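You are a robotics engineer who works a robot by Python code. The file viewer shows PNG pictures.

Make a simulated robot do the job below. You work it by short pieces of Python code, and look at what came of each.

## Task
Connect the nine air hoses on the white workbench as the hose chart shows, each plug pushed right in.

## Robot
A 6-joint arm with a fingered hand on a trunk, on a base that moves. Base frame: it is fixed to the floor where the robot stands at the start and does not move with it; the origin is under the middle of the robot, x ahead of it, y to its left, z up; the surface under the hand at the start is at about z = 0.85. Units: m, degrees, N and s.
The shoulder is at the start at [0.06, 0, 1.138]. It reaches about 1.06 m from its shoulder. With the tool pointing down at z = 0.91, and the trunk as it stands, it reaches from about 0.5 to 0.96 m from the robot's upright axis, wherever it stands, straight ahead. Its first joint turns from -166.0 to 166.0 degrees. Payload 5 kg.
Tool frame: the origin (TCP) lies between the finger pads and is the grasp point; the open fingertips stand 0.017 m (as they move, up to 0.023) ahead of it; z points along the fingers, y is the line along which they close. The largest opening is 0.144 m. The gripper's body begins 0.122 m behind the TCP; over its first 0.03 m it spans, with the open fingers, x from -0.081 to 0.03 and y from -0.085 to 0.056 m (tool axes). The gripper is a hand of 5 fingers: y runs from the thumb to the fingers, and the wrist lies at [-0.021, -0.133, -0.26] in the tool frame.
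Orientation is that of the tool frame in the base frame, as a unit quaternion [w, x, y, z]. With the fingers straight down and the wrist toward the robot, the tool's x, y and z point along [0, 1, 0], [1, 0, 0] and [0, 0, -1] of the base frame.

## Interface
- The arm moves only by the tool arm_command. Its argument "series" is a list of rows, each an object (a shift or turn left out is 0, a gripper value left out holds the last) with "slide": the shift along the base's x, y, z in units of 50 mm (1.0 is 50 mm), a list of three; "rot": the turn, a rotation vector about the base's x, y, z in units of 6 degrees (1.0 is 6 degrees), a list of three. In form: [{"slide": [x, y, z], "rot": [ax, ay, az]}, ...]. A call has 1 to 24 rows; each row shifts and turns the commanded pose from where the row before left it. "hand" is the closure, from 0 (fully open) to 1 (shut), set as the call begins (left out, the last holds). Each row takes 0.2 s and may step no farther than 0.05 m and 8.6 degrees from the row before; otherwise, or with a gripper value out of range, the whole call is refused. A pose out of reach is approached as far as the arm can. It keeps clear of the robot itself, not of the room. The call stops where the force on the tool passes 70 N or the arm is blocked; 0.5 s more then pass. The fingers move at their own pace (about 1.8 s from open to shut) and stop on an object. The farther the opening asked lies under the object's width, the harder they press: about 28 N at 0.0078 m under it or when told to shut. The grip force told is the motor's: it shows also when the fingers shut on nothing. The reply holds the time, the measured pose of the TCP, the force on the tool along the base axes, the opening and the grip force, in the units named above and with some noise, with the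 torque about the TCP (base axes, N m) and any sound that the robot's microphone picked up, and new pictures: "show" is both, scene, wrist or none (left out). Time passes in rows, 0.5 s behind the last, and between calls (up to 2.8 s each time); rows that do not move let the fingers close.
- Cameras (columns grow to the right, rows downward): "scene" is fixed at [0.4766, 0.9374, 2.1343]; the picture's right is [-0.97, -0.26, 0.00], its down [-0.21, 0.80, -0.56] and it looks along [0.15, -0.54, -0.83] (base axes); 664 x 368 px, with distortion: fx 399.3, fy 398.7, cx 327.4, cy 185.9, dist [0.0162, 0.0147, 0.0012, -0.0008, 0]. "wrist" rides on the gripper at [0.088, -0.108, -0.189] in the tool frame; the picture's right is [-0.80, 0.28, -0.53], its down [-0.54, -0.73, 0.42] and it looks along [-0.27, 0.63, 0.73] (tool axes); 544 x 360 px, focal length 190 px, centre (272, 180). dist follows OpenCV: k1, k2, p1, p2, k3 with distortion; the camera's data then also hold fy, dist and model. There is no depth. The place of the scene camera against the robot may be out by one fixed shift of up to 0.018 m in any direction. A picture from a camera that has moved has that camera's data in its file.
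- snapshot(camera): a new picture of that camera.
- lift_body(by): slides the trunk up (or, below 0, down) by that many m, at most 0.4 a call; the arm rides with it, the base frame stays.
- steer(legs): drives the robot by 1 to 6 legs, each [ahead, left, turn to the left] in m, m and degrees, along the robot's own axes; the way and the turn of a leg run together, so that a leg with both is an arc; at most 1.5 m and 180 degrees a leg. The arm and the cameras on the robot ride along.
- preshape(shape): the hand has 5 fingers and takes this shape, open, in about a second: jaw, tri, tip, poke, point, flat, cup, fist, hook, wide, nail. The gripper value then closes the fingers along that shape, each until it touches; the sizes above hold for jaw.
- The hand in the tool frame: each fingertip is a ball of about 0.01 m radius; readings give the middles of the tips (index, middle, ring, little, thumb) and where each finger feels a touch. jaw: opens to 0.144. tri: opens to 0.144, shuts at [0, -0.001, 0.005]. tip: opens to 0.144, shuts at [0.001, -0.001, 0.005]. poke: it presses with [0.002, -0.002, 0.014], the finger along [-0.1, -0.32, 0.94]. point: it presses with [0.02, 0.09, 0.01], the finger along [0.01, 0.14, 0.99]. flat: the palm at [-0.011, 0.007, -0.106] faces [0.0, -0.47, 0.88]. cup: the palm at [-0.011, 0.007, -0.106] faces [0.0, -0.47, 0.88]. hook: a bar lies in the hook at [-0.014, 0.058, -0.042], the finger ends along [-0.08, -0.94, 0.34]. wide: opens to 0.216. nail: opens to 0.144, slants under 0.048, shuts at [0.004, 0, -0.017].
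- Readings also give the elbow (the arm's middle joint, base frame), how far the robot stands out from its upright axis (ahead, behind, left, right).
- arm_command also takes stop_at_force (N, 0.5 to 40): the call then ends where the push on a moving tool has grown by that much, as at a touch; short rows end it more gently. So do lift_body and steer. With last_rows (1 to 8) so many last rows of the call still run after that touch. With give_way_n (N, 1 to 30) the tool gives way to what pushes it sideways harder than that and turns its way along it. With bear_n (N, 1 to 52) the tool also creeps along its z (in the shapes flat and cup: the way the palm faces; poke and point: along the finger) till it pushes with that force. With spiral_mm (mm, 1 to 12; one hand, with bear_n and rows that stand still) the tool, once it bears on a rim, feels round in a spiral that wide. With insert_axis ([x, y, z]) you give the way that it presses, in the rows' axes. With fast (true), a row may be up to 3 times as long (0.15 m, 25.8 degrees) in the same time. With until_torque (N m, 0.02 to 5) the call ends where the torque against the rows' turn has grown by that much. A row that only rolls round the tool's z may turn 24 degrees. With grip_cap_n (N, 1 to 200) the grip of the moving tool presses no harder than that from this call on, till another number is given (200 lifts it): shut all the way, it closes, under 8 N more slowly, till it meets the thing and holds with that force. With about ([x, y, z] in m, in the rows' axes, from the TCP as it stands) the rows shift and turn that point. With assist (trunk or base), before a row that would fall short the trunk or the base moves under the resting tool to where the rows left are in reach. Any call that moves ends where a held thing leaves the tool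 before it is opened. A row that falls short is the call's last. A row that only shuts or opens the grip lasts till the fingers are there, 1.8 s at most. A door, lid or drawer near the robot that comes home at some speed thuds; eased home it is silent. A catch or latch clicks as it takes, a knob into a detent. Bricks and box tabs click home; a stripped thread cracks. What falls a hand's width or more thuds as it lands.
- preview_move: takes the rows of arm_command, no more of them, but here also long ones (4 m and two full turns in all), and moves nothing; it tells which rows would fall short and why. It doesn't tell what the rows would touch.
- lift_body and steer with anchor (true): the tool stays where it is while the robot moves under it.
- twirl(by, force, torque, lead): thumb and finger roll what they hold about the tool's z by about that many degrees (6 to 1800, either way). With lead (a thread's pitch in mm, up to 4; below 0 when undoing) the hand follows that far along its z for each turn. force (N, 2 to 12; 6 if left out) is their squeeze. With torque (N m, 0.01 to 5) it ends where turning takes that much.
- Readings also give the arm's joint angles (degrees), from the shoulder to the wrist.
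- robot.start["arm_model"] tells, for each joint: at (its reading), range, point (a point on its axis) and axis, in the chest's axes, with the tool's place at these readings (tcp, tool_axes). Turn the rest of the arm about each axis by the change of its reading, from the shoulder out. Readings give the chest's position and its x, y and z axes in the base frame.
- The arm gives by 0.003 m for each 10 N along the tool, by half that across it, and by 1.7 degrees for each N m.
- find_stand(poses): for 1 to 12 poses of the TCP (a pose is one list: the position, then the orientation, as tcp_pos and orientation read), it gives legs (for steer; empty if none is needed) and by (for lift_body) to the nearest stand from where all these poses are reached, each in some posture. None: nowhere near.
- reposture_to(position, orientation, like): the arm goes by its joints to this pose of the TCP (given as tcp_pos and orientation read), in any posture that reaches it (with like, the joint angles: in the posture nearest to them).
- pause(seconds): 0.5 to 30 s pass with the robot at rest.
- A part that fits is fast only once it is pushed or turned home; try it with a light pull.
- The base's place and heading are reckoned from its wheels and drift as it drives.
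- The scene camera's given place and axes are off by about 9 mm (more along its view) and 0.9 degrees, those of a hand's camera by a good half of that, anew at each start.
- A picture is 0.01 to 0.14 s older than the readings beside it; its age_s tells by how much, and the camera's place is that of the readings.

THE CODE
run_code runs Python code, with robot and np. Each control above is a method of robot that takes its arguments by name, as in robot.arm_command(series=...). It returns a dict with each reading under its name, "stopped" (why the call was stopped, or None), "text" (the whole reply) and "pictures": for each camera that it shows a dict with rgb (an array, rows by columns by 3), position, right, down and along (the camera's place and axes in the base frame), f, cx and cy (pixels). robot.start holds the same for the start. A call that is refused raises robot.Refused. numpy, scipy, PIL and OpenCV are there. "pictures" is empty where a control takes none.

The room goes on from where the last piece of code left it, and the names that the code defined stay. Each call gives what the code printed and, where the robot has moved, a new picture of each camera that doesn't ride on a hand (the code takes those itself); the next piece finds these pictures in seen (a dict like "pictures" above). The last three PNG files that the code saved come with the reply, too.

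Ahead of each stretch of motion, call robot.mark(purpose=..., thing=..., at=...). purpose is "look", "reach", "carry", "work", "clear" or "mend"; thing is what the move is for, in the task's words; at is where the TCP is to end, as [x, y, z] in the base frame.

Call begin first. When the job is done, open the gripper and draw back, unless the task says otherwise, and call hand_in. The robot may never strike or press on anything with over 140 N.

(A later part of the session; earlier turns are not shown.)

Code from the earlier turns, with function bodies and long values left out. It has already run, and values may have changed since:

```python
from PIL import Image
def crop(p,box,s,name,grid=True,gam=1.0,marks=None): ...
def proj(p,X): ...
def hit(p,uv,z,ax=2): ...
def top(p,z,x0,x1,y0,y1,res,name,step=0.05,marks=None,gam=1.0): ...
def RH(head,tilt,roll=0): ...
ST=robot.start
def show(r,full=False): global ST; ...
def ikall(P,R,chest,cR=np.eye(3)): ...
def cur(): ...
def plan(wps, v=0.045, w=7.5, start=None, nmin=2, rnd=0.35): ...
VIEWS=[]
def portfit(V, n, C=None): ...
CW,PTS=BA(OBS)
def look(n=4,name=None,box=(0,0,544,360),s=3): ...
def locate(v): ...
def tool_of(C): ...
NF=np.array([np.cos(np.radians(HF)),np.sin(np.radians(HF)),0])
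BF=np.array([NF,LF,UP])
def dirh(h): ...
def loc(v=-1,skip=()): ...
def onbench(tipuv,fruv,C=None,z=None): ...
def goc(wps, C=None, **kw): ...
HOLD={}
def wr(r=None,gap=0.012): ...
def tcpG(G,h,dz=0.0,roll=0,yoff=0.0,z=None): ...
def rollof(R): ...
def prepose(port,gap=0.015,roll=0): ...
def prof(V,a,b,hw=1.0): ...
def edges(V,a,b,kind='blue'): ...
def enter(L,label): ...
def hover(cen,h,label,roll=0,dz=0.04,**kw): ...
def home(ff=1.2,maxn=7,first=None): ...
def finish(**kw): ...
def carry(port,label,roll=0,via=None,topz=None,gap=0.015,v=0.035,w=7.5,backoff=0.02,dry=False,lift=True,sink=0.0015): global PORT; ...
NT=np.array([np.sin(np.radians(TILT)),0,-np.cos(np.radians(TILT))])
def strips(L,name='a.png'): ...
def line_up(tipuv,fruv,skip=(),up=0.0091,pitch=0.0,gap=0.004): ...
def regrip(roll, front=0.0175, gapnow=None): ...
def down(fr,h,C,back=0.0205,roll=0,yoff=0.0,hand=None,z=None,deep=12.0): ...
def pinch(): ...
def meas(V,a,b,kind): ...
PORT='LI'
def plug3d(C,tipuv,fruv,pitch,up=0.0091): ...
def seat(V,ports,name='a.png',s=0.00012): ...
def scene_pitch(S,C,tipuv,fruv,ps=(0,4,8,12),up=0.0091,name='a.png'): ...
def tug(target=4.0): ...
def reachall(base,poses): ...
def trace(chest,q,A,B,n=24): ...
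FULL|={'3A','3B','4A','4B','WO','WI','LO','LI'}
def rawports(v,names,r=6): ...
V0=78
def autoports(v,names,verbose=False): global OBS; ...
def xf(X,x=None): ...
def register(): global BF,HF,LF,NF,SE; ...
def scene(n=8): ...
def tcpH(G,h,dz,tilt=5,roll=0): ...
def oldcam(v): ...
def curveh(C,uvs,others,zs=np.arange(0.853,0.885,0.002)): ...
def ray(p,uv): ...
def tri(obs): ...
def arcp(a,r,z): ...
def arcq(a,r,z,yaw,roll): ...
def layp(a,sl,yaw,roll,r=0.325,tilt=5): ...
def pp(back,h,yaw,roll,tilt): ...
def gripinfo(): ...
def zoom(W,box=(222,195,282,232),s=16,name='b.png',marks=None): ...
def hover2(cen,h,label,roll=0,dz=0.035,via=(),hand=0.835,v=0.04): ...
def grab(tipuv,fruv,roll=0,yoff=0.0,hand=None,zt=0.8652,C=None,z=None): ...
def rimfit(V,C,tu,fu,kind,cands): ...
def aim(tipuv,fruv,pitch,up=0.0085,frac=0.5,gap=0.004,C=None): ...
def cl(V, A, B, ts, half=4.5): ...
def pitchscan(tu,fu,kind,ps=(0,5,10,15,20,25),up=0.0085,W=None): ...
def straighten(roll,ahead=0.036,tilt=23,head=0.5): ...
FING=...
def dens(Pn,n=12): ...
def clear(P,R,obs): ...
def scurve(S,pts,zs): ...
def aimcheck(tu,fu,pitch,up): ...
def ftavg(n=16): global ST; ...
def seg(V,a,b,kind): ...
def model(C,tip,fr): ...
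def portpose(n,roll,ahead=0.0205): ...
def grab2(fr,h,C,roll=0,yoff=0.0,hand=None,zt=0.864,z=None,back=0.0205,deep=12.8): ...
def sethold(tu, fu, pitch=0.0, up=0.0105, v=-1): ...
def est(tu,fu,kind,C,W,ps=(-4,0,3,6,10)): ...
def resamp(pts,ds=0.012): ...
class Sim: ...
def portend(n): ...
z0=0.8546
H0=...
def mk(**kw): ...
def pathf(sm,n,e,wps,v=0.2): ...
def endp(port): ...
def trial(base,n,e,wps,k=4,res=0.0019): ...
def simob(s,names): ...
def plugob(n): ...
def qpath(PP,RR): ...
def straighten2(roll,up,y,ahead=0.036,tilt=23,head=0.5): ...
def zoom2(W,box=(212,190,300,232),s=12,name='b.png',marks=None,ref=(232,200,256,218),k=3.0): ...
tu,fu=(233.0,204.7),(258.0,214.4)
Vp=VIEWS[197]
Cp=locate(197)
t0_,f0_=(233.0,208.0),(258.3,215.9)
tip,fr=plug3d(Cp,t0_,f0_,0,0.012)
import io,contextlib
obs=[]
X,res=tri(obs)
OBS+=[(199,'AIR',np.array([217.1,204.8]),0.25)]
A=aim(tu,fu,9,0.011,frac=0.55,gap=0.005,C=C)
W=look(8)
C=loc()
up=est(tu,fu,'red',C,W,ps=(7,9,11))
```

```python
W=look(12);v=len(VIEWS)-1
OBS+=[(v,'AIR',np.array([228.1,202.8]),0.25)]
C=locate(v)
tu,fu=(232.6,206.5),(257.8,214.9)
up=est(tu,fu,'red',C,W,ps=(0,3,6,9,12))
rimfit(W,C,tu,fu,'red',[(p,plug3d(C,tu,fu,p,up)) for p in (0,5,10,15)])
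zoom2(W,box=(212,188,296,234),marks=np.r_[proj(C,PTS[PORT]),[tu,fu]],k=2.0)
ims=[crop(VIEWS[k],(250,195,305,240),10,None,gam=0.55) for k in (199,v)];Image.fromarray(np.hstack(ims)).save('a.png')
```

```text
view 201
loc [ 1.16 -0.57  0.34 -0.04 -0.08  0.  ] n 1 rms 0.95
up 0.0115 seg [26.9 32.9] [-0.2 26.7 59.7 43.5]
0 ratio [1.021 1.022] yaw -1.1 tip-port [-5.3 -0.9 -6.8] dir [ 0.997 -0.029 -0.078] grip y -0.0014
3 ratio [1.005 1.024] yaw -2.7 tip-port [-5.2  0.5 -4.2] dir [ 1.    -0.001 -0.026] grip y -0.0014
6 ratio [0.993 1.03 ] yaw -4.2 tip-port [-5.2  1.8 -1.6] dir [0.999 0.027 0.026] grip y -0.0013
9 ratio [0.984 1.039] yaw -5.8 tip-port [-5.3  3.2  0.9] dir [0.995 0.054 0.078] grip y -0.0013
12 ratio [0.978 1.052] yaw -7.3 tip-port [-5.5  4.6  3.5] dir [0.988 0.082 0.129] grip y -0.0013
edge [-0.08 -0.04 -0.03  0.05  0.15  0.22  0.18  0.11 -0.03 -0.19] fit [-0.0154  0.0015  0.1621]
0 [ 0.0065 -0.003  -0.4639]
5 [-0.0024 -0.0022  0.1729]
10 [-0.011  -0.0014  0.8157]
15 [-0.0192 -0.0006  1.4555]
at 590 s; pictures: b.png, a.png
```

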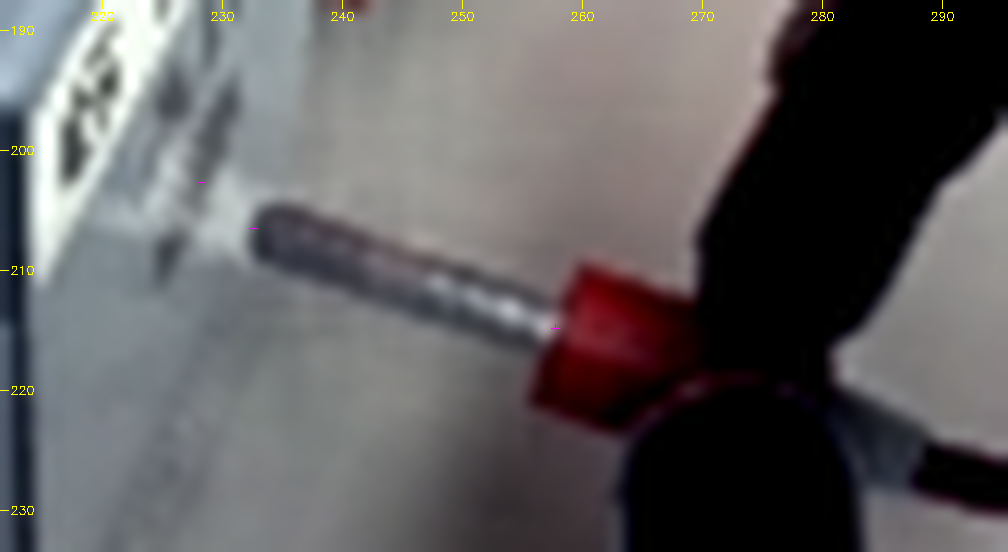

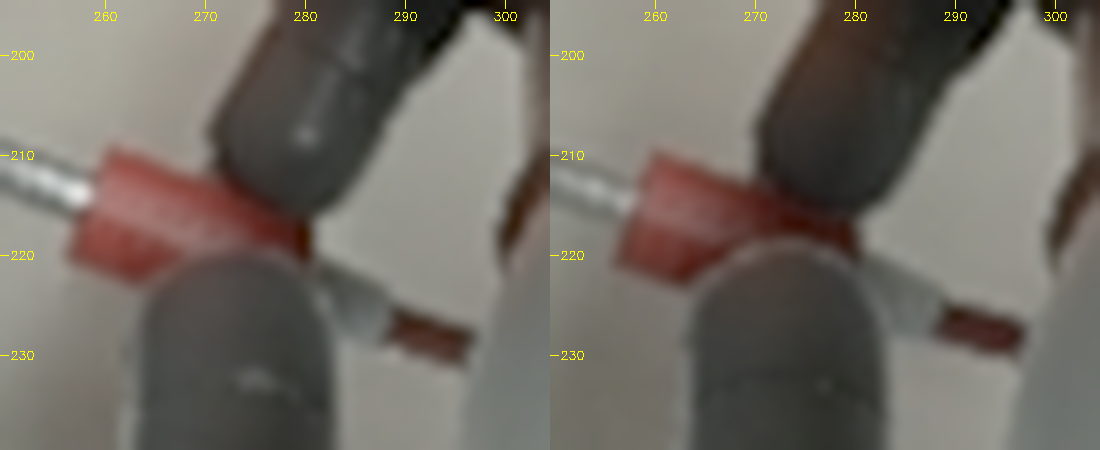

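```python
def touchavg(n=4):
    global ST
    T=[np.array([ST['touch'][0],ST['touch'][4]])]
    for i in range(n):
        r=robot.pause(seconds=0.5);ST=r;T.append(np.array([r['touch'][0],r['touch'][4]]))
    T=np.array(T);d=(T[:,0]-T[:,1])*1000;print(np.round(d,1).tolist(),'mean',np.round(d.mean(0),2),'up %.4f'%(T.mean((0,1))@NT),ST['finger_force'],ST['fingertips'][0],ST['fingertips'][4])
    m=d.mean(0)
    for p in (0,3,6,9):
        a=np.radians(25-p);print(p,'yaw %.1f'%np.degrees((m[0]*np.tan(a)-m[2])*np.sin(a)/14),end='; ')
    print();return T.mean((0,1))@NT
up=touchavg(4)
W=look(6);v=len(VIEWS)-1
zoom2(W,box=(212,188,296,234),marks=np.r_[proj(C,PTS[PORT]),[tu,fu]],k=2.0)
```

```text
[[-1.7, 12.9, 2.3], [-0.9, 13.1, 1.2], [-2.6, 13.5, 1.3], [-2.6, 13.6, 2.1], [-1.4, 13.4, 1.9]] mean [-1.84 13.3   1.76] up 0.0112 12.8 [0.0055, 0.0121, -0.0144] [0.004, -0.0147, -0.0184]
0 yaw -4.5; 3 yaw -3.8; 6 yaw -3.2; 9 yaw -2.6; 
view 202
at 592 s; pictures: scene, b.png
```

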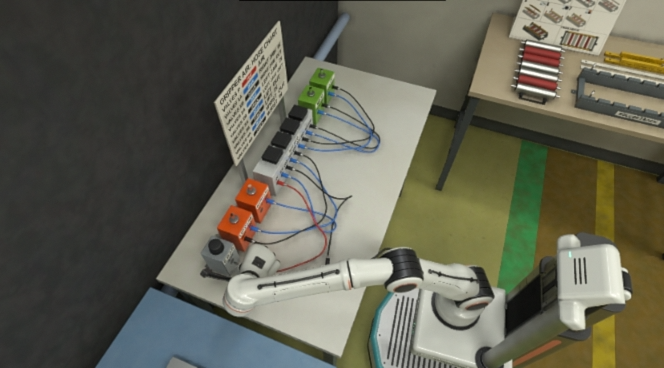

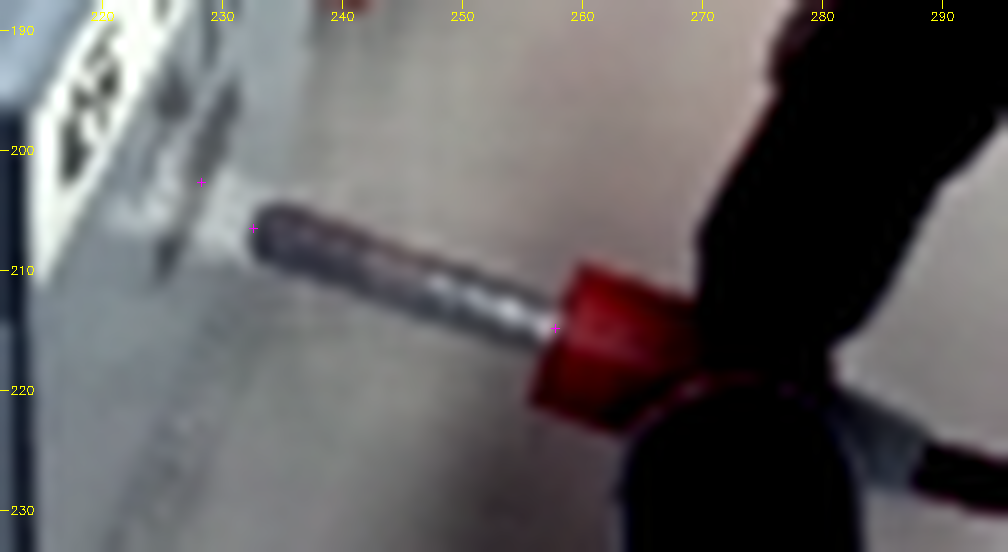

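```python
tip,fr=plug3d(C,tu,fu,5.2,0.0112);u=(tip-fr)/np.linalg.norm(tip-fr);e=BF@(fr+0.03*u-PTS[PORT])*1000;print(e,BF@u)
ds=[[1.0,-e[1],-e[2]],[2,0,0],[3.5,0,0],[3.5,0,0],[3.5,0,0]]
r=show(robot.arm_command(series=[{'slide':[float(x) for x in BF.T@np.array(d)/50]} for d in ds],stop_at_force=3));F,M=wr()
if not r['stopped']:
    ok=finish();print(ok,PORT in FULL)
else:
    W=look(6);zoom2(W,box=(212,188,296,234),marks=[tu,fu],k=2.0)
```

```text
[-5.168   1.3364 -2.5607] [0.9997 0.0196 0.012 ]
t 594.0 tcp [0.8897, 0.5193, 0.8973] F [0.2, 2.2, 1.1] T [-0.06, 0.0, 0.09] w 0.0048 gf 26.5 stop None {'touch': [[0.0002, 0.006, -0.0084], None, None, None, [0.0048, -0.0084, -0.0092]]}
F [-0.   2.2  1.1] M at hole [-0.04  0.04 -0.01] r [45.5  2.9 12.4]
F [-0.   2.2  1.1] M at hole [-0.04  0.04 -0.01] r [45.5  2.9 12.4]
t 595.0 tcp [0.8971, 0.5204, 0.8993] F [-6.3, 2.8, 0.7] T [-0.05, -0.06, 0.06] w 0.0046 gf 28.1 stop None {'touch': [[0.0007, 0.0052, -0.0093], None, None, None, [0.0031, -0.0073, -0.0101]]}
   step 9.0 1.3 0.6 adv 7.2
F [-6.6  2.1  0.7] M at hole [-0.02  0.03 -0.03] r [38.2  1.  10.4]
t 595.9 tcp [0.9044, 0.5198, 0.9003] F [-13.8, 0.4, 2.0] T [0.01, -0.14, -0.03] w 0.0047 gf 28.4 stop None {'touch': [[0.0008, 0.0065, -0.0101], None, None, None, [0.0015, -0.0072, -0.0115]]}
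   step 8.6 0.4 0.4 adv 7.3
F [-13.8  -1.1   2. ] M at hole [ 0.01  0.05 -0.01] r [30.9  0.8  9.4]
t 596.8 tcp [0.9093, 0.5205, 0.9005] F [-9.0, -0.3, 0.5] T [0.0, -0.1, 0.01] w 0.0048 gf 28.0 stop None {'touch': [[0.0008, 0.007, -0.0101], None, None, None, [0.0012, -0.0075, -0.011]]}
   step 4.6 0.1 0.7 adv 4.8
F [-8.9 -1.3  0.5] M at hole [-0.   -0.    0.05] r [26.1 -0.4  9.2]
t 597.7 tcp [0.9142, 0.5191, 0.9008] F [-17.6, 1.4, -0.1] T [-0.03, -0.13, 0.04] w 0.0047 gf 28.1 stop None {'touch': [[0.0009, 0.0062, -0.0097], None, None, None, [0.0006, -0.0075, -0.0109]], 'heard': 'snap'}
   step 7.3 -0.6 -0.1 adv 5.0
F [-17.6  -0.5  -0.1] M at hole [-0.02  0.02  0.04] r [21.1  0.4  8.9]
t 598.3 tcp [0.9112, 0.5178, 0.9005] F [7.7, 3.6, 1.4] T [-0.03, 0.07, 0.18] w 0.0044 gf 27.8 stop None {'touch': [[0.0005, 0.0047, -0.0088], None, None, None, [0.0044, -0.0076, -0.0092]]}
pull [7.3 4.4 1.4]
view 203
True True
at 598 s; pictures: scene, b.png
```

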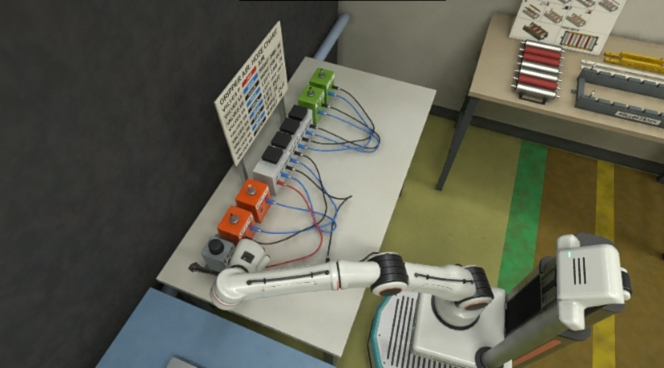

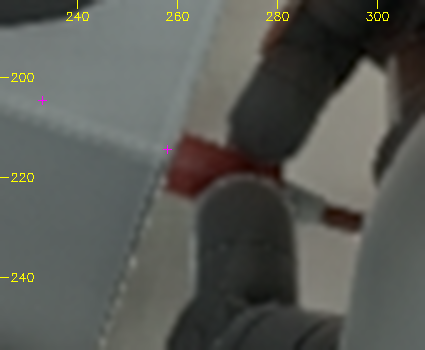

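```python
S=scene(16);top(S,0.858,0.45,0.95,-0.1,0.70,0.0007,'c.png',gam=0.8)
chest=np.array(ST['chest position'])
for h in (60,80,90,100,110):
    P_,R_=tcpG([0.632,0.402],h,0,0);print(h,{k:np.round(v).astype(int).tolist() for k,v in ikall(P_,R_,chest).items()})
crop(VIEWS[199],(320,80,430,140),10,'a.png',gam=0.8)
```

```text
60 {'A': [8, -22, 140, 10, 21, 13], 'B': [8, -22, 140, -159, -21, -156]}
80 {'A': [17, -15, 135, 40, 38, -45], 'B': [17, -15, 135, -121, -38, 154]}
90 {'A': [20, -10, 131, 41, 48, -60], 'B': [20, -10, 131, -114, -48, 145]}
100 {'A': [22, -5, 126, 38, 57, -71], 'B': [22, -5, 126, -112, -57, 139]}
110 {'A': [23, -1, 121, 34, 66, -81], 'B': [23, -1, 121, -110, -66, 135]}
at 598 s; pictures: c.png, a.png
```

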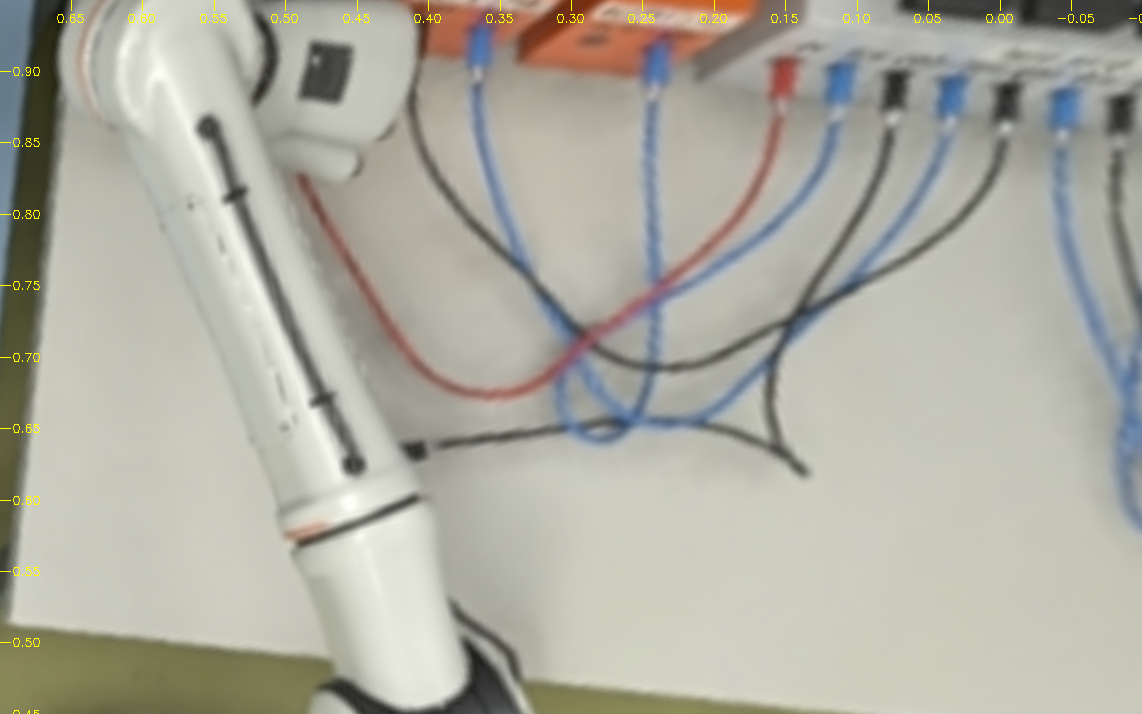

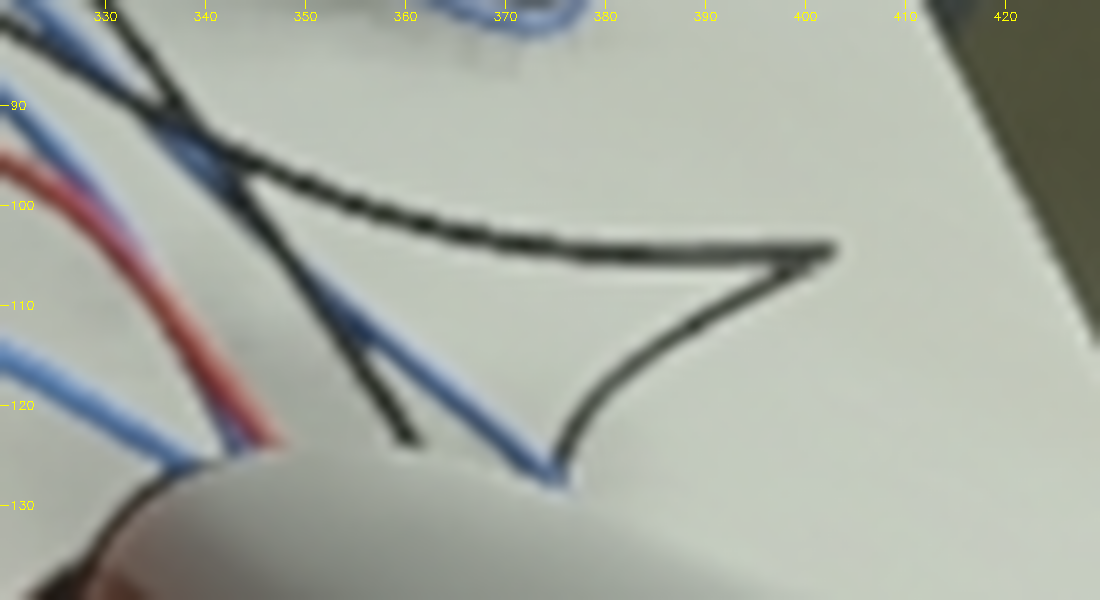

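```python
cen=np.array([0.6325,0.412]);h=100
Ph,Rh=tcpG(np.array([cen[0],cen[1],0])-0.006*dirh(h),h,0.035,0)
via=[(np.array([0.82,0.505,0.952]),RH(12,25,0)),(np.array([0.725,0.455,0.948]),RH(58,25,0)),(Ph+[0.014,0.006,0.022],RH(93,25,0))]
P,R=cur();up_=R@NT
rows,PP,RR=plan([(P+0.001*up_,R),(P+0.012*up_-0.003*NF,R),(P+0.034*up_-0.012*NF,R)]+via+[(Ph,Rh)],0.04,7.5);print(qpath(PP,RR));t=robot.preview_move(series=rows)['text'];print(len(rows),t)
if t.startswith('every'):
    W=hover(cen,h,'black hose plug for RIGHT JAW OUT',0,dz=0.035,hand=0.85,via=via)
    crop(W,(0,0,544,360),2,'a.png',gam=0.8)
```

```text
[[-23  48  41 -81 117  87]
 [-23  44  45 -81 116  87]
 [-24  30  65 -74 100  95]
 [-23  19  81 -70  87  99]
 [-23  11  92 -66  77  99]
 [-21   5  99 -62  68  96]
 [-18   0 105 -57  59  90]
 [-14  -4 110 -50  50  82]
 [-10  -8 114 -40  43  69]
 [ -6 -11 117 -26  38  52]
 [ -1 -13 119  -9  35  29]
 [  4 -14 120   7  37   5]
 [  9 -14 122  20  41 -17]
 [ 14 -13 123  28  47 -36]
 [ 18 -11 123  32  54 -52]
 [ 20  -9 123  33  59 -62]
 [ 21  -8 123  34  61 -67]]
17 every row is in reach
fingertips at the last pose, as now bent (base frame): [[0.644, 0.41, 0.896], [0.637, 0.364, 0.952], [0.638, 0.338, 0.95], [0.641, 0.32, 0.949], [0.618, 0.403, 0.897]]
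ik ok True rows 17 end [ 21.  -8. 123.  34.  61. -67.] maxstep 24.1
t 604.6 tcp [0.6323, 0.4109, 0.88] F [-0.2, 0.1, -0.2] T [-0.02, -0.01, -0.01] w 0.0221 gf 0.1 stop None {}
view 204
at 605 s; pictures: scene, b.png, a.png
```

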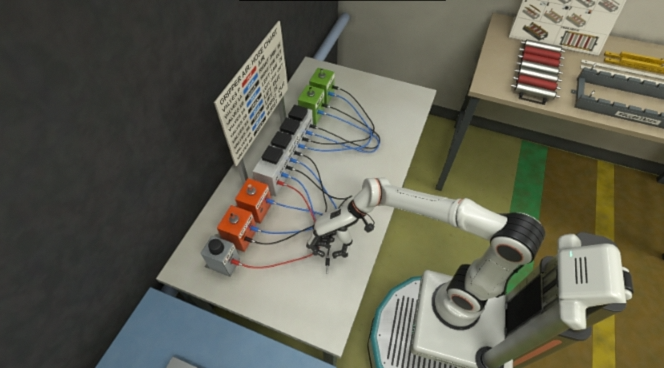

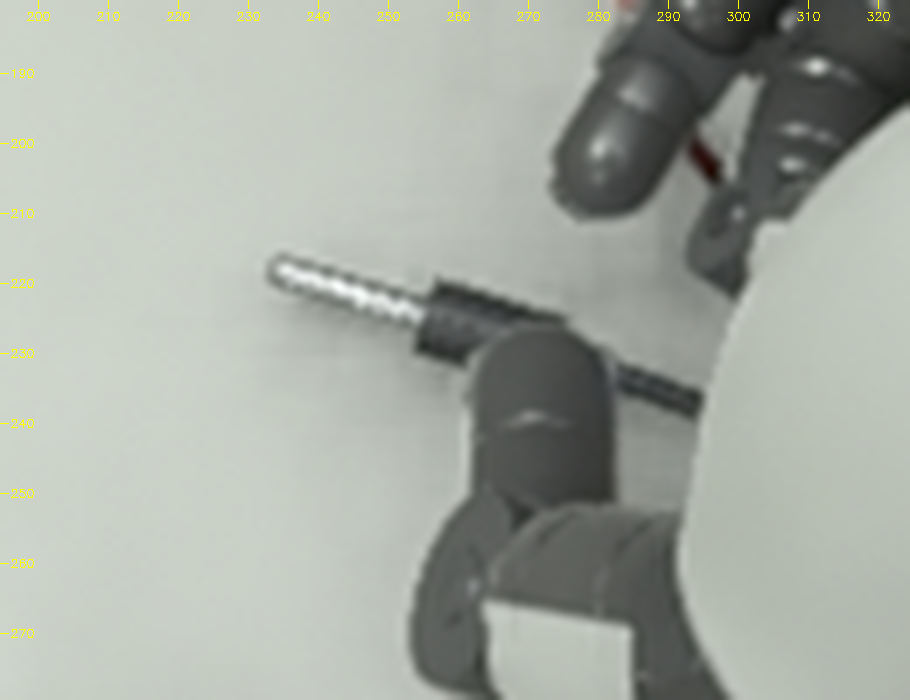

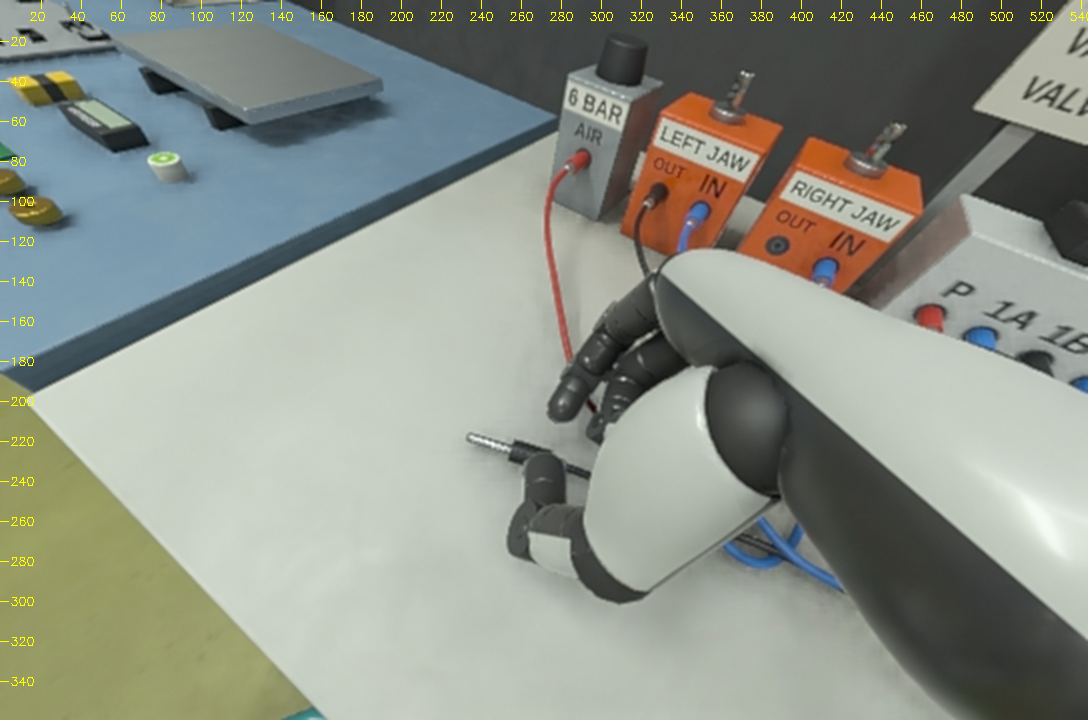

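```python
W=look(12);crop(W,(350,245,430,305),13,'a.png',gam=0.75)
crop(VIEWS[195],(305,265,375,335),12,'b.png',gam=0.7)
crop(VIEWS[186],(290,245,410,360),8,'c.png',gam=0.7)
```

```text
view 205
at 605 s; pictures: a.png, b.png, c.png
```

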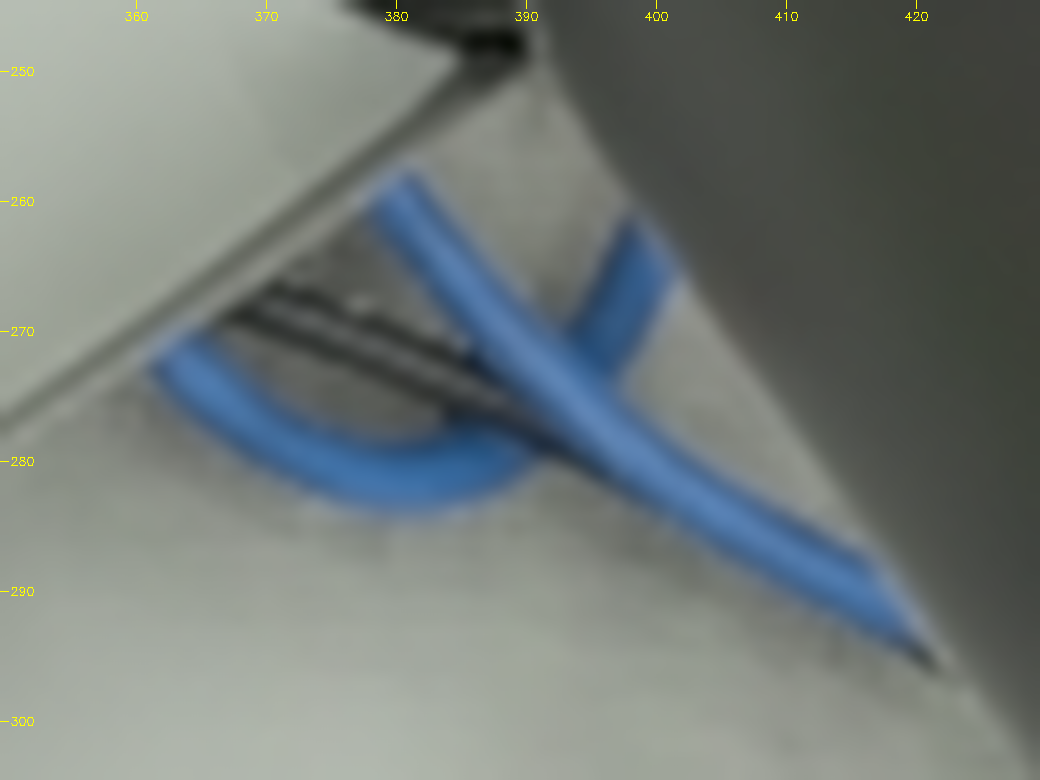

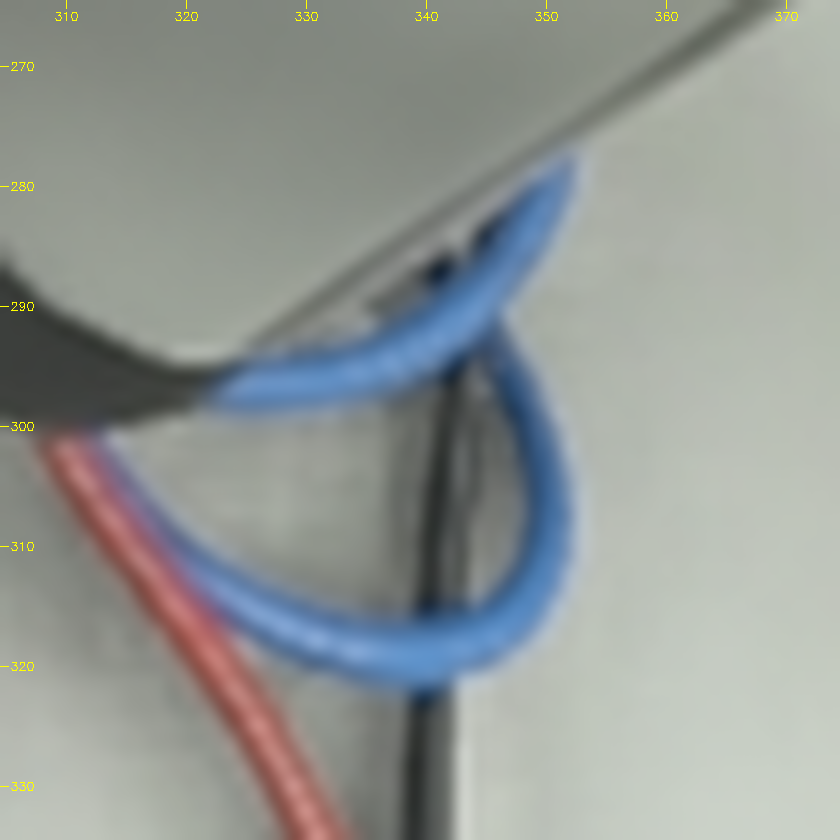

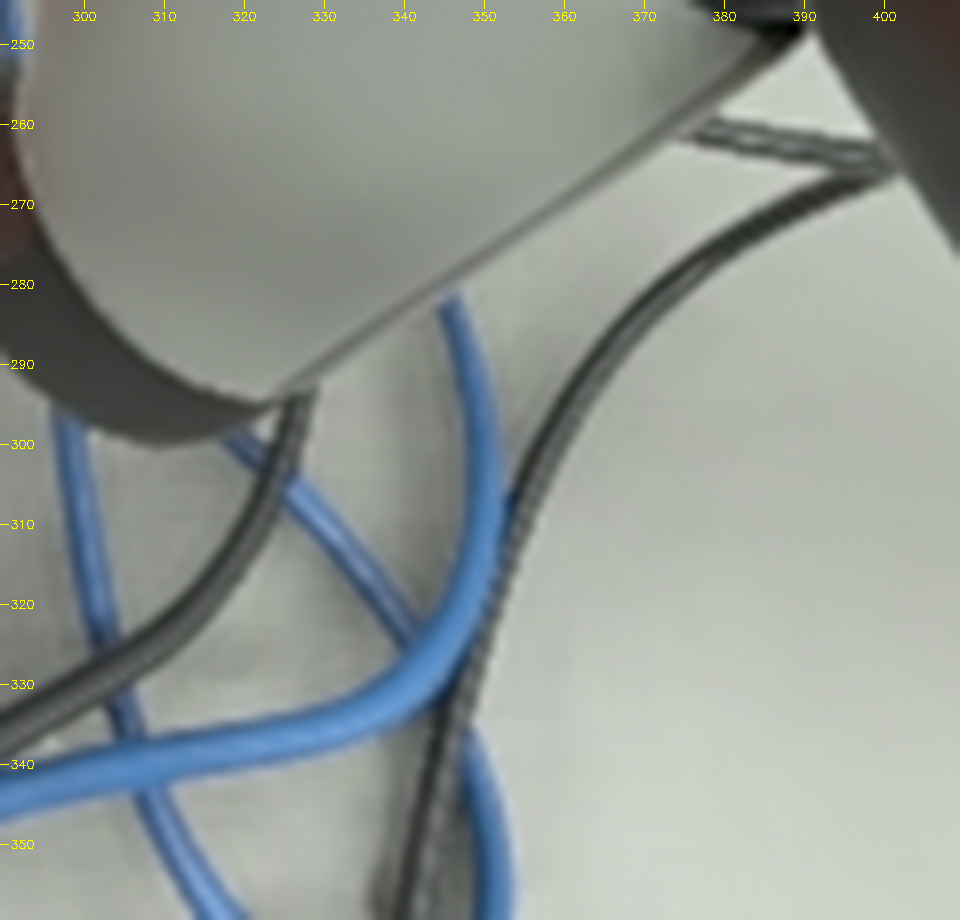

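```python
H0['H7']=portend('RJI')+[(0.81,0.268,0.893),(0.745,0.250,0.862),(0.69,0.245,z0),(0.655,0.257,z0),(0.641,0.28,0.857),(0.655,0.303,0.861),(0.69,0.305,0.858),(0.72,0.28,0.862),(0.742,0.248,0.874),(0.772,0.198,0.894),(0.81,0.163,0.906)]+portend('1A')[::-1]
H0['H6']=portend('LJI')+[(0.83,0.383,0.902),(0.77,0.352,0.884),(0.71,0.31,0.873),(0.665,0.277,0.869),(0.65,0.235,0.867),(0.672,0.195,0.862),(0.73,0.14,0.866),(0.79,0.093,0.890)]+portend('2A')[::-1]
H0['H8']=portend('LJO')+[(0.84,0.428,0.906),(0.79,0.395,0.897),(0.745,0.345,0.888),(0.71,0.30,0.880),(0.69,0.245,0.875),(0.70,0.19,0.873),(0.735,0.13,0.879),(0.775,0.07,0.893),(0.81,0.043,0.905)]+portend('2B')[::-1]
H0['H9']=portend('1B')+[(0.81,0.12,0.906),(0.755,0.142,0.895),(0.71,0.155,0.884),(0.65,0.145,0.866),(0.598,0.14,0.856),(0.583,0.172,z0),(0.615,0.20,z0),(0.648,0.228,0.857),(0.654,0.262,0.861),(0.650,0.30,z0),(0.637,0.392,0.859),(0.631,0.428,0.859)]
H0['R']=portend('P')+[(0.81,0.21,0.906),(0.765,0.25,0.897),(0.715,0.305,0.888),(0.678,0.35,0.868),(0.68,0.395,0.858),(0.72,0.43,0.858),(0.78,0.475,0.878),(0.84,0.51,0.902)]+portend('AIR')[::-1]
sm=mk()
for n,e,p in(('H7',1,'1A'),('H9',0,'1B'),('R',0,'P'),('R',1,'AIR')): sm.clamp(n,e,lambda t,p=p:(PTS[p],NF))
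print(sm.L);sm.run(0.5)
U1=[(0.631,0.428,0.89,100),(0.68,0.42,0.935,65),(0.75,0.37,0.95,25),(0.81,0.33,0.94,0)]+endp('RJO')
U2=[(0.631,0.428,0.89,100),(0.63,0.44,0.97,90),(0.68,0.41,1.03,50),(0.77,0.35,1.0,10),(0.82,0.325,0.95,-4)]+endp('RJO')
out=[];ims=[]
for U in (U1,U2):
    s1,i1=trial(sm,'H9',1,U,k=3,res=0.0016);ims.append(i1);out.append(s1)
    sl=s1.sl['H9'];x=s1.X[sl];k=np.searchsorted(s1.i,sl.stop-8);e=np.linalg.norm(s1.X[s1.i+1]-s1.X[s1.i],axis=1)-s1.l0;print('tension',np.round(700*e[k-6:k],2),np.round(x[-16::2],3).tolist())
Image.fromarray(np.vstack(ims)).save('a.png')
Image.fromarray(np.hstack([s.draw(0.0007)[:,250:] for s in out])).save('b.png')
```

```text
{'H8': np.float64(0.6366431952327576), 'H6': np.float64(0.6344665945997529), 'H7': np.float64(0.6294782549967453), 'H9': np.float64(0.6306321439932765), 'R': np.float64(0.6278083107652411)}
tension [0.04 0.04 0.04 0.05 0.05 0.05] [[0.733, 0.324, 0.867], [0.755, 0.326, 0.874], [0.778, 0.325, 0.881], [0.801, 0.324, 0.889], [0.823, 0.321, 0.897], [0.846, 0.319, 0.905], [0.869, 0.316, 0.91], [0.893, 0.313, 0.91]]
tension [0.03 0.03 0.03 0.03 0.03 0.03] [[0.733, 0.331, 0.868], [0.756, 0.331, 0.874], [0.779, 0.329, 0.881], [0.801, 0.326, 0.888], [0.823, 0.323, 0.897], [0.846, 0.319, 0.905], [0.869, 0.316, 0.91], [0.893, 0.313, 0.91]]
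at 605 s; pictures: a.png, b.png
```

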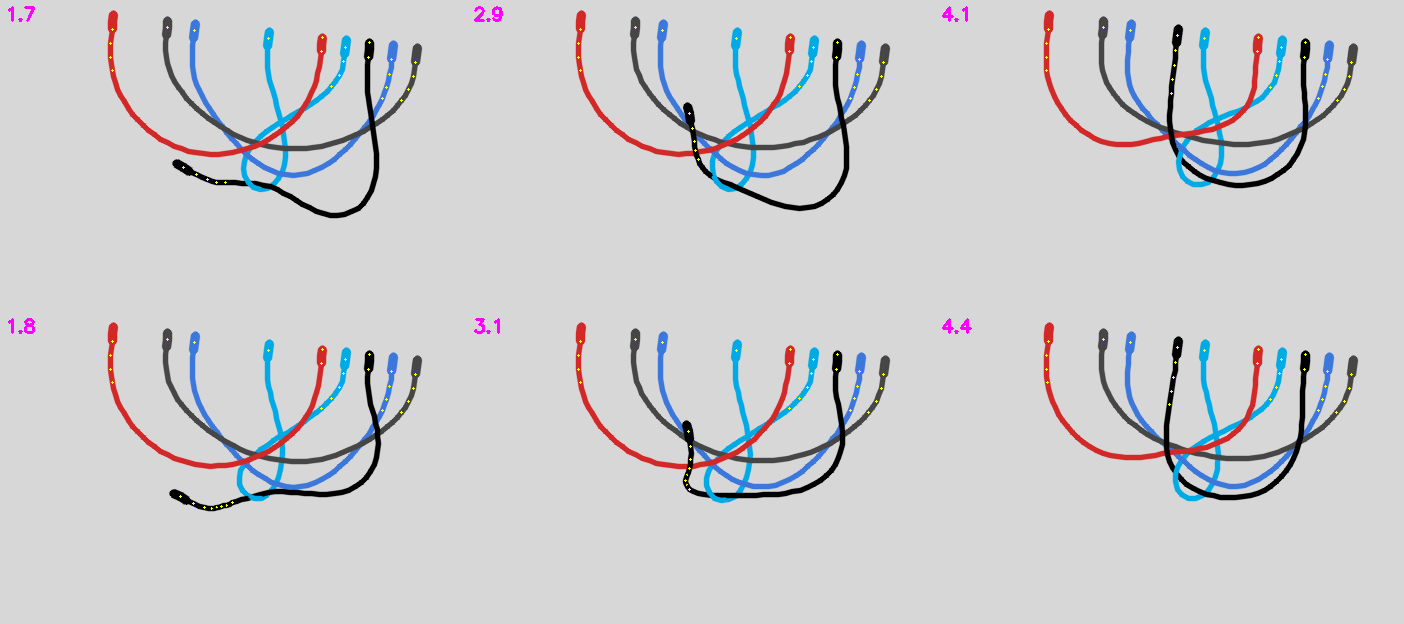

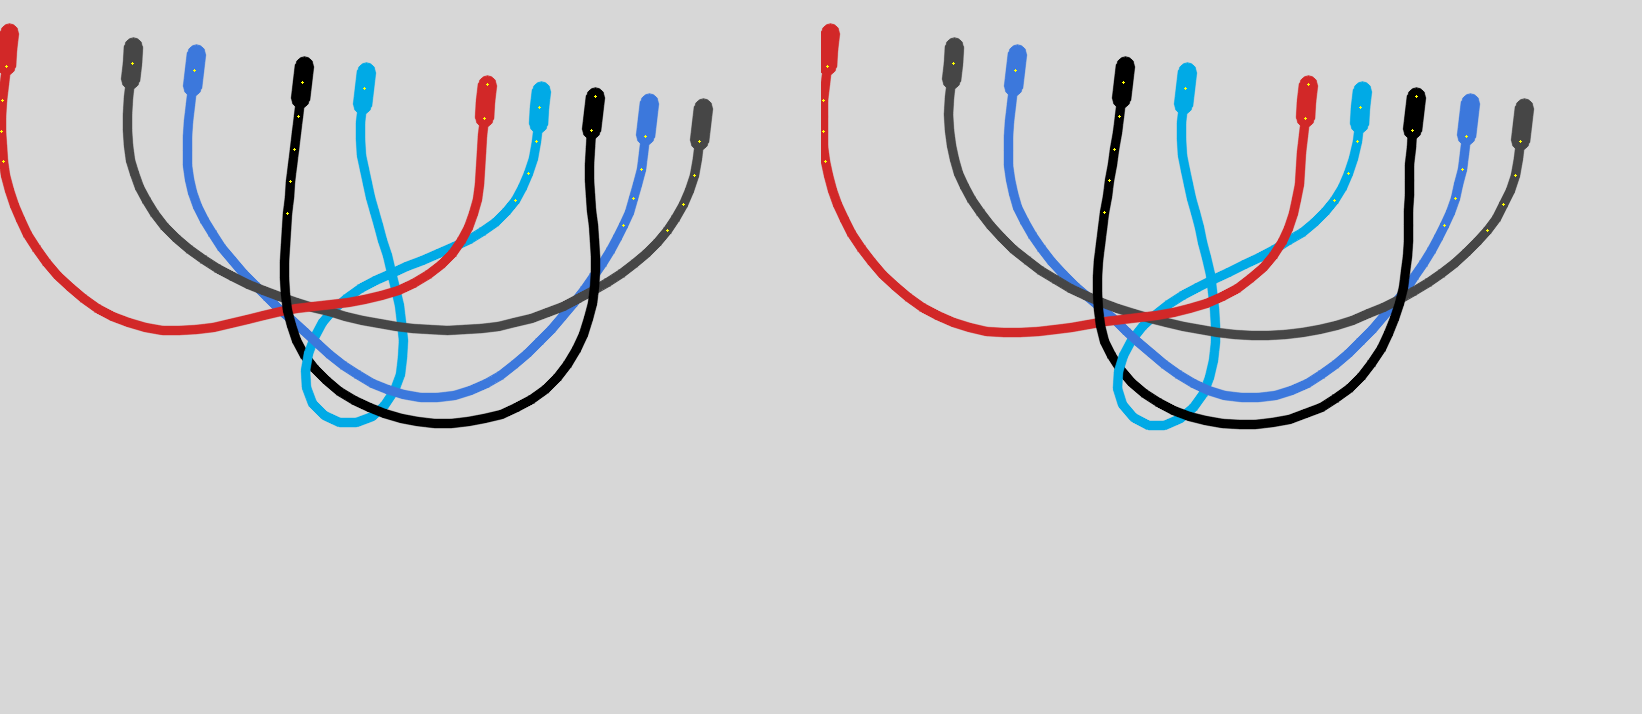

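```python
C=loc()
fr,h=onbench((232.7,217.4),(255.0,225.0),C)
W=grab2(fr,h,C,back=0.0198,deep=13.3,zt=0.8637)
```

```text
loc [ 0.    0.08  0.02  0.01  0.   -0.01] n 1 rms 0.08
tip [0.6241 0.4584 0.859 ] front [0.6297 0.4289 0.859 ] len 30.0 heading 100.7
ik ok True rows 2 end [ 20.  -6. 125.  36.  58. -69.] maxstep 1.7
t 605.4 tcp [0.6337, 0.4129, 0.8616] F [-0.9, 0.1, 0.2] T [-0.01, -0.02, 0.01] w 0.0221 gf 0.1 stop None {}
err [ 0.693   1.1979 -0.856 ]
t 606.3 tcp [0.6343, 0.4149, 0.8465] F [0.2, -0.9, 0.3] T [0.03, 0.0, 0.02] w 0.0221 gf 0.1 stop None {}
tips z [0.8618 0.8642]
t 608.0 tcp [0.6343, 0.4148, 0.847] F [0.3, 1.0, 1.6] T [-0.03, -0.01, 0.0] w 0.0054 gf 12.8 stop None {'mean force': [0.41, -0.11, 0.52], 'touch': [[0.0033, 0.0052, -0.0095], None, None, None, [0.0017, -0.0072, -0.0097]]}
[0.0049, 0.0122, -0.0164] [0.003, -0.0151, -0.0175]
grip: d 27.4 tipz [0.8639 0.8641] gf 12.8
view 206
at 608 s; pictures: scene, b.png
```

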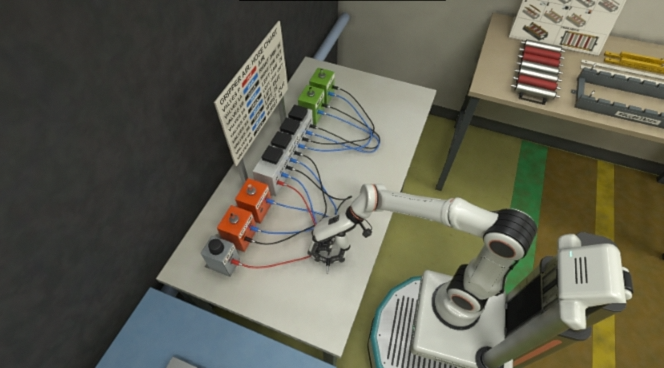

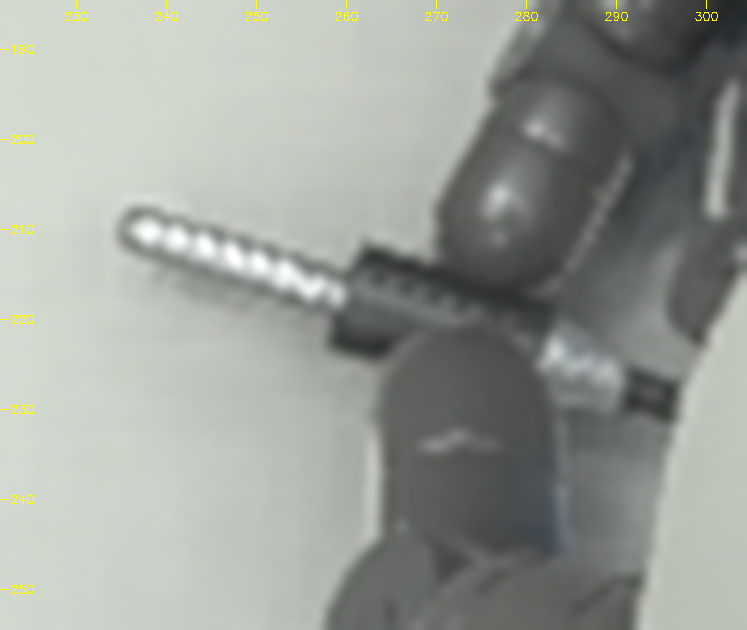

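```python
sethold((234.8,209.3),(260.0,217.4),0,0.0102)
# neighbours' hoses, triangulated from the scene camera and a wrist view
def hose3(V,C,pts,Sv,cand):
    out=[]
    for q in pts:
        best=None
        for z in np.arange(0.86,0.92,0.0005):
            X=hit(C,q,z);Y=hit(Sv,proj(Sv,X)[0],0.858);d=np.linalg.norm(dens(cand)[:,:2]-Y[:2],axis=1).min()
            if best is None or d<best[0]: best=(d,X)
        out.append(best[1])
    return np.array(out)
FING['index']=[[5,13,-16],[6,32,-23],[7,52,-50],[8,67,-95]];FING['thumb']=[[3,-15,-18],[1,-47,-28],[3,-58,-68],[0,-50,-110]]
h6=np.array([PTS['LJI']-0.036*NF,(0.85,0.390,0.908),(0.82,0.381,0.903),(0.79,0.366,0.896),(0.76,0.348,0.888)])
h7=np.array([PTS['RJI']-0.036*NF,(0.84,0.272,0.906),(0.81,0.268,0.897),(0.78,0.26,0.884)])
ob=plugob('RJI')+[(h7,0.003)]+plugob('LJI')+[(h6,0.003)]
for roll in (-4,-8,-12,-16):
  for g in (0.03,0.015,0,-0.015,-0.03):
    Pg,Rg=prepose('RJO',g,roll);c=clear(Pg,Rg,ob);print(roll,g,'index',c['index'][:3],'thumb',c['thumb'][3:],min(c['mid']),min(c['ring']))
```

```text
loc [-0.28 -0.05  0.18  0.    0.04  0.01] n 1 rms 0.29
[ 0.0444 -0.0041  0.0095] [ 0.0172 -0.0032 -0.0032] 102.57277508523873
-4 0.03 index [45, 33, 16] thumb [54, 44, 11] 42 49
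-4 0.015 index [31, 20, 11] thumb [41, 32, 14] 37 42
-4 0 index [17, 8, 8] thumb [30, 23, 17] 32 35
-4 -0.015 index [6, 4, 5] thumb [20, 18, 19] 28 30
-4 -0.03 index [1, 4, 11] thumb [16, 18, 21] 25 25
-8 0.03 index [45, 34, 18] thumb [53, 43, 8] 46 50
-8 0.015 index [32, 21, 13] thumb [40, 31, 12] 40 45
-8 0 index [19, 11, 10] thumb [28, 21, 15] 35 39
-8 -0.015 index [8, 7, 8] thumb [19, 17, 17] 31 33
-8 -0.03 index [4, 7, 13] thumb [14, 16, 19] 28 28
-12 0.03 index [46, 35, 21] thumb [53, 42, 6] 49 49
-12 0.015 index [33, 22, 16] thumb [40, 30, 9] 43 48
-12 0 index [20, 13, 13] thumb [28, 20, 13] 39 42
-12 -0.015 index [10, 9, 10] thumb [18, 14, 14] 34 36
-12 -0.03 index [6, 9, 15] thumb [12, 14, 16] 31 31
-16 0.03 index [47, 36, 23] thumb [53, 41, 4] 50 47
-16 0.015 index [34, 24, 18] thumb [39, 29, 7] 47 47
-16 0 index [22, 15, 15] thumb [27, 19, 10] 41 45
-16 -0.015 index [12, 12, 13] thumb [17, 12, 11] 37 39
-16 -0.03 index [9, 12, 17] thumb [9, 11, 13] 34 34
at 608 s; pictures: none, as the robot has not moved
```

```python
via=[([0.672,0.405,0.928],RH(74,25,0)),([0.735,0.365,0.958],RH(36,25,-5)),([0.80,0.328,0.948],RH(4,25,-10))]
Pg,Rg=prepose('RJO',0.014,-12);P,R=tool_of(HOLD['C'])
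wps=[(P+[0,0,0.008],R),(P+[0,0,0.028],R)]+[(np.array(Q),Rr) for Q,Rr in via]+[(Pg-0.008*NF+[0,0,0.012],Rg),(Pg,Rg)]
rows,PP,RR=plan(wps,0.03,6,start=(P,R));t=robot.preview_move(series=rows)['text'];print(t,len(rows));print(qpath(PP,RR)[:,[1,3,4]].T)
if t.startswith('every'):
    W=carry('RJO','black hose plug to RIGHT JAW OUT',-12,via=via,v=0.03,w=6,sink=0,gap=0.014,backoff=0.008)
    crop(W,(0,0,544,360),2,'a.png',gam=0.8)
```

```text
every row is in reach
fingertips at the last pose, as now bent (base frame): [[0.842, 0.304, 0.92], [0.804, 0.336, 0.964], [0.779, 0.344, 0.963], [0.761, 0.346, 0.963], [0.843, 0.332, 0.915]] 21
[[ -6  -8 -11 -13 -14 -15 -16 -17 -17 -16 -15 -13 -10  -7  -3   1   6  11  18  23  25]
 [ 37  34  33  31  27  22  15   5  -8 -22 -35 -46 -55 -62 -68 -72 -76 -79 -82 -83 -83]
 [ 58  59  55  51  46  42  37  34  33  34  36  40  46  52  58  65  72  79  85  88  88]]
ik ok True rows 21 end [-11.  25.  86. -83.  88. 109.] maxstep 17.6
t 613.1 tcp [0.8448, 0.3098, 0.9012] F [-1.7, 0.4, 1.0] T [0.02, -0.02, -0.01] w 0.0028 gf 28.4 stop None {'touch': [[0.0048, 0.0056, -0.0093], None, None, None, [0.0026, -0.0086, -0.0093]]}
[0.0058, 0.0106, -0.0155] [0.0033, -0.0158, -0.0168]
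view 207
at 613 s; pictures: scene, b.png, a.png
```

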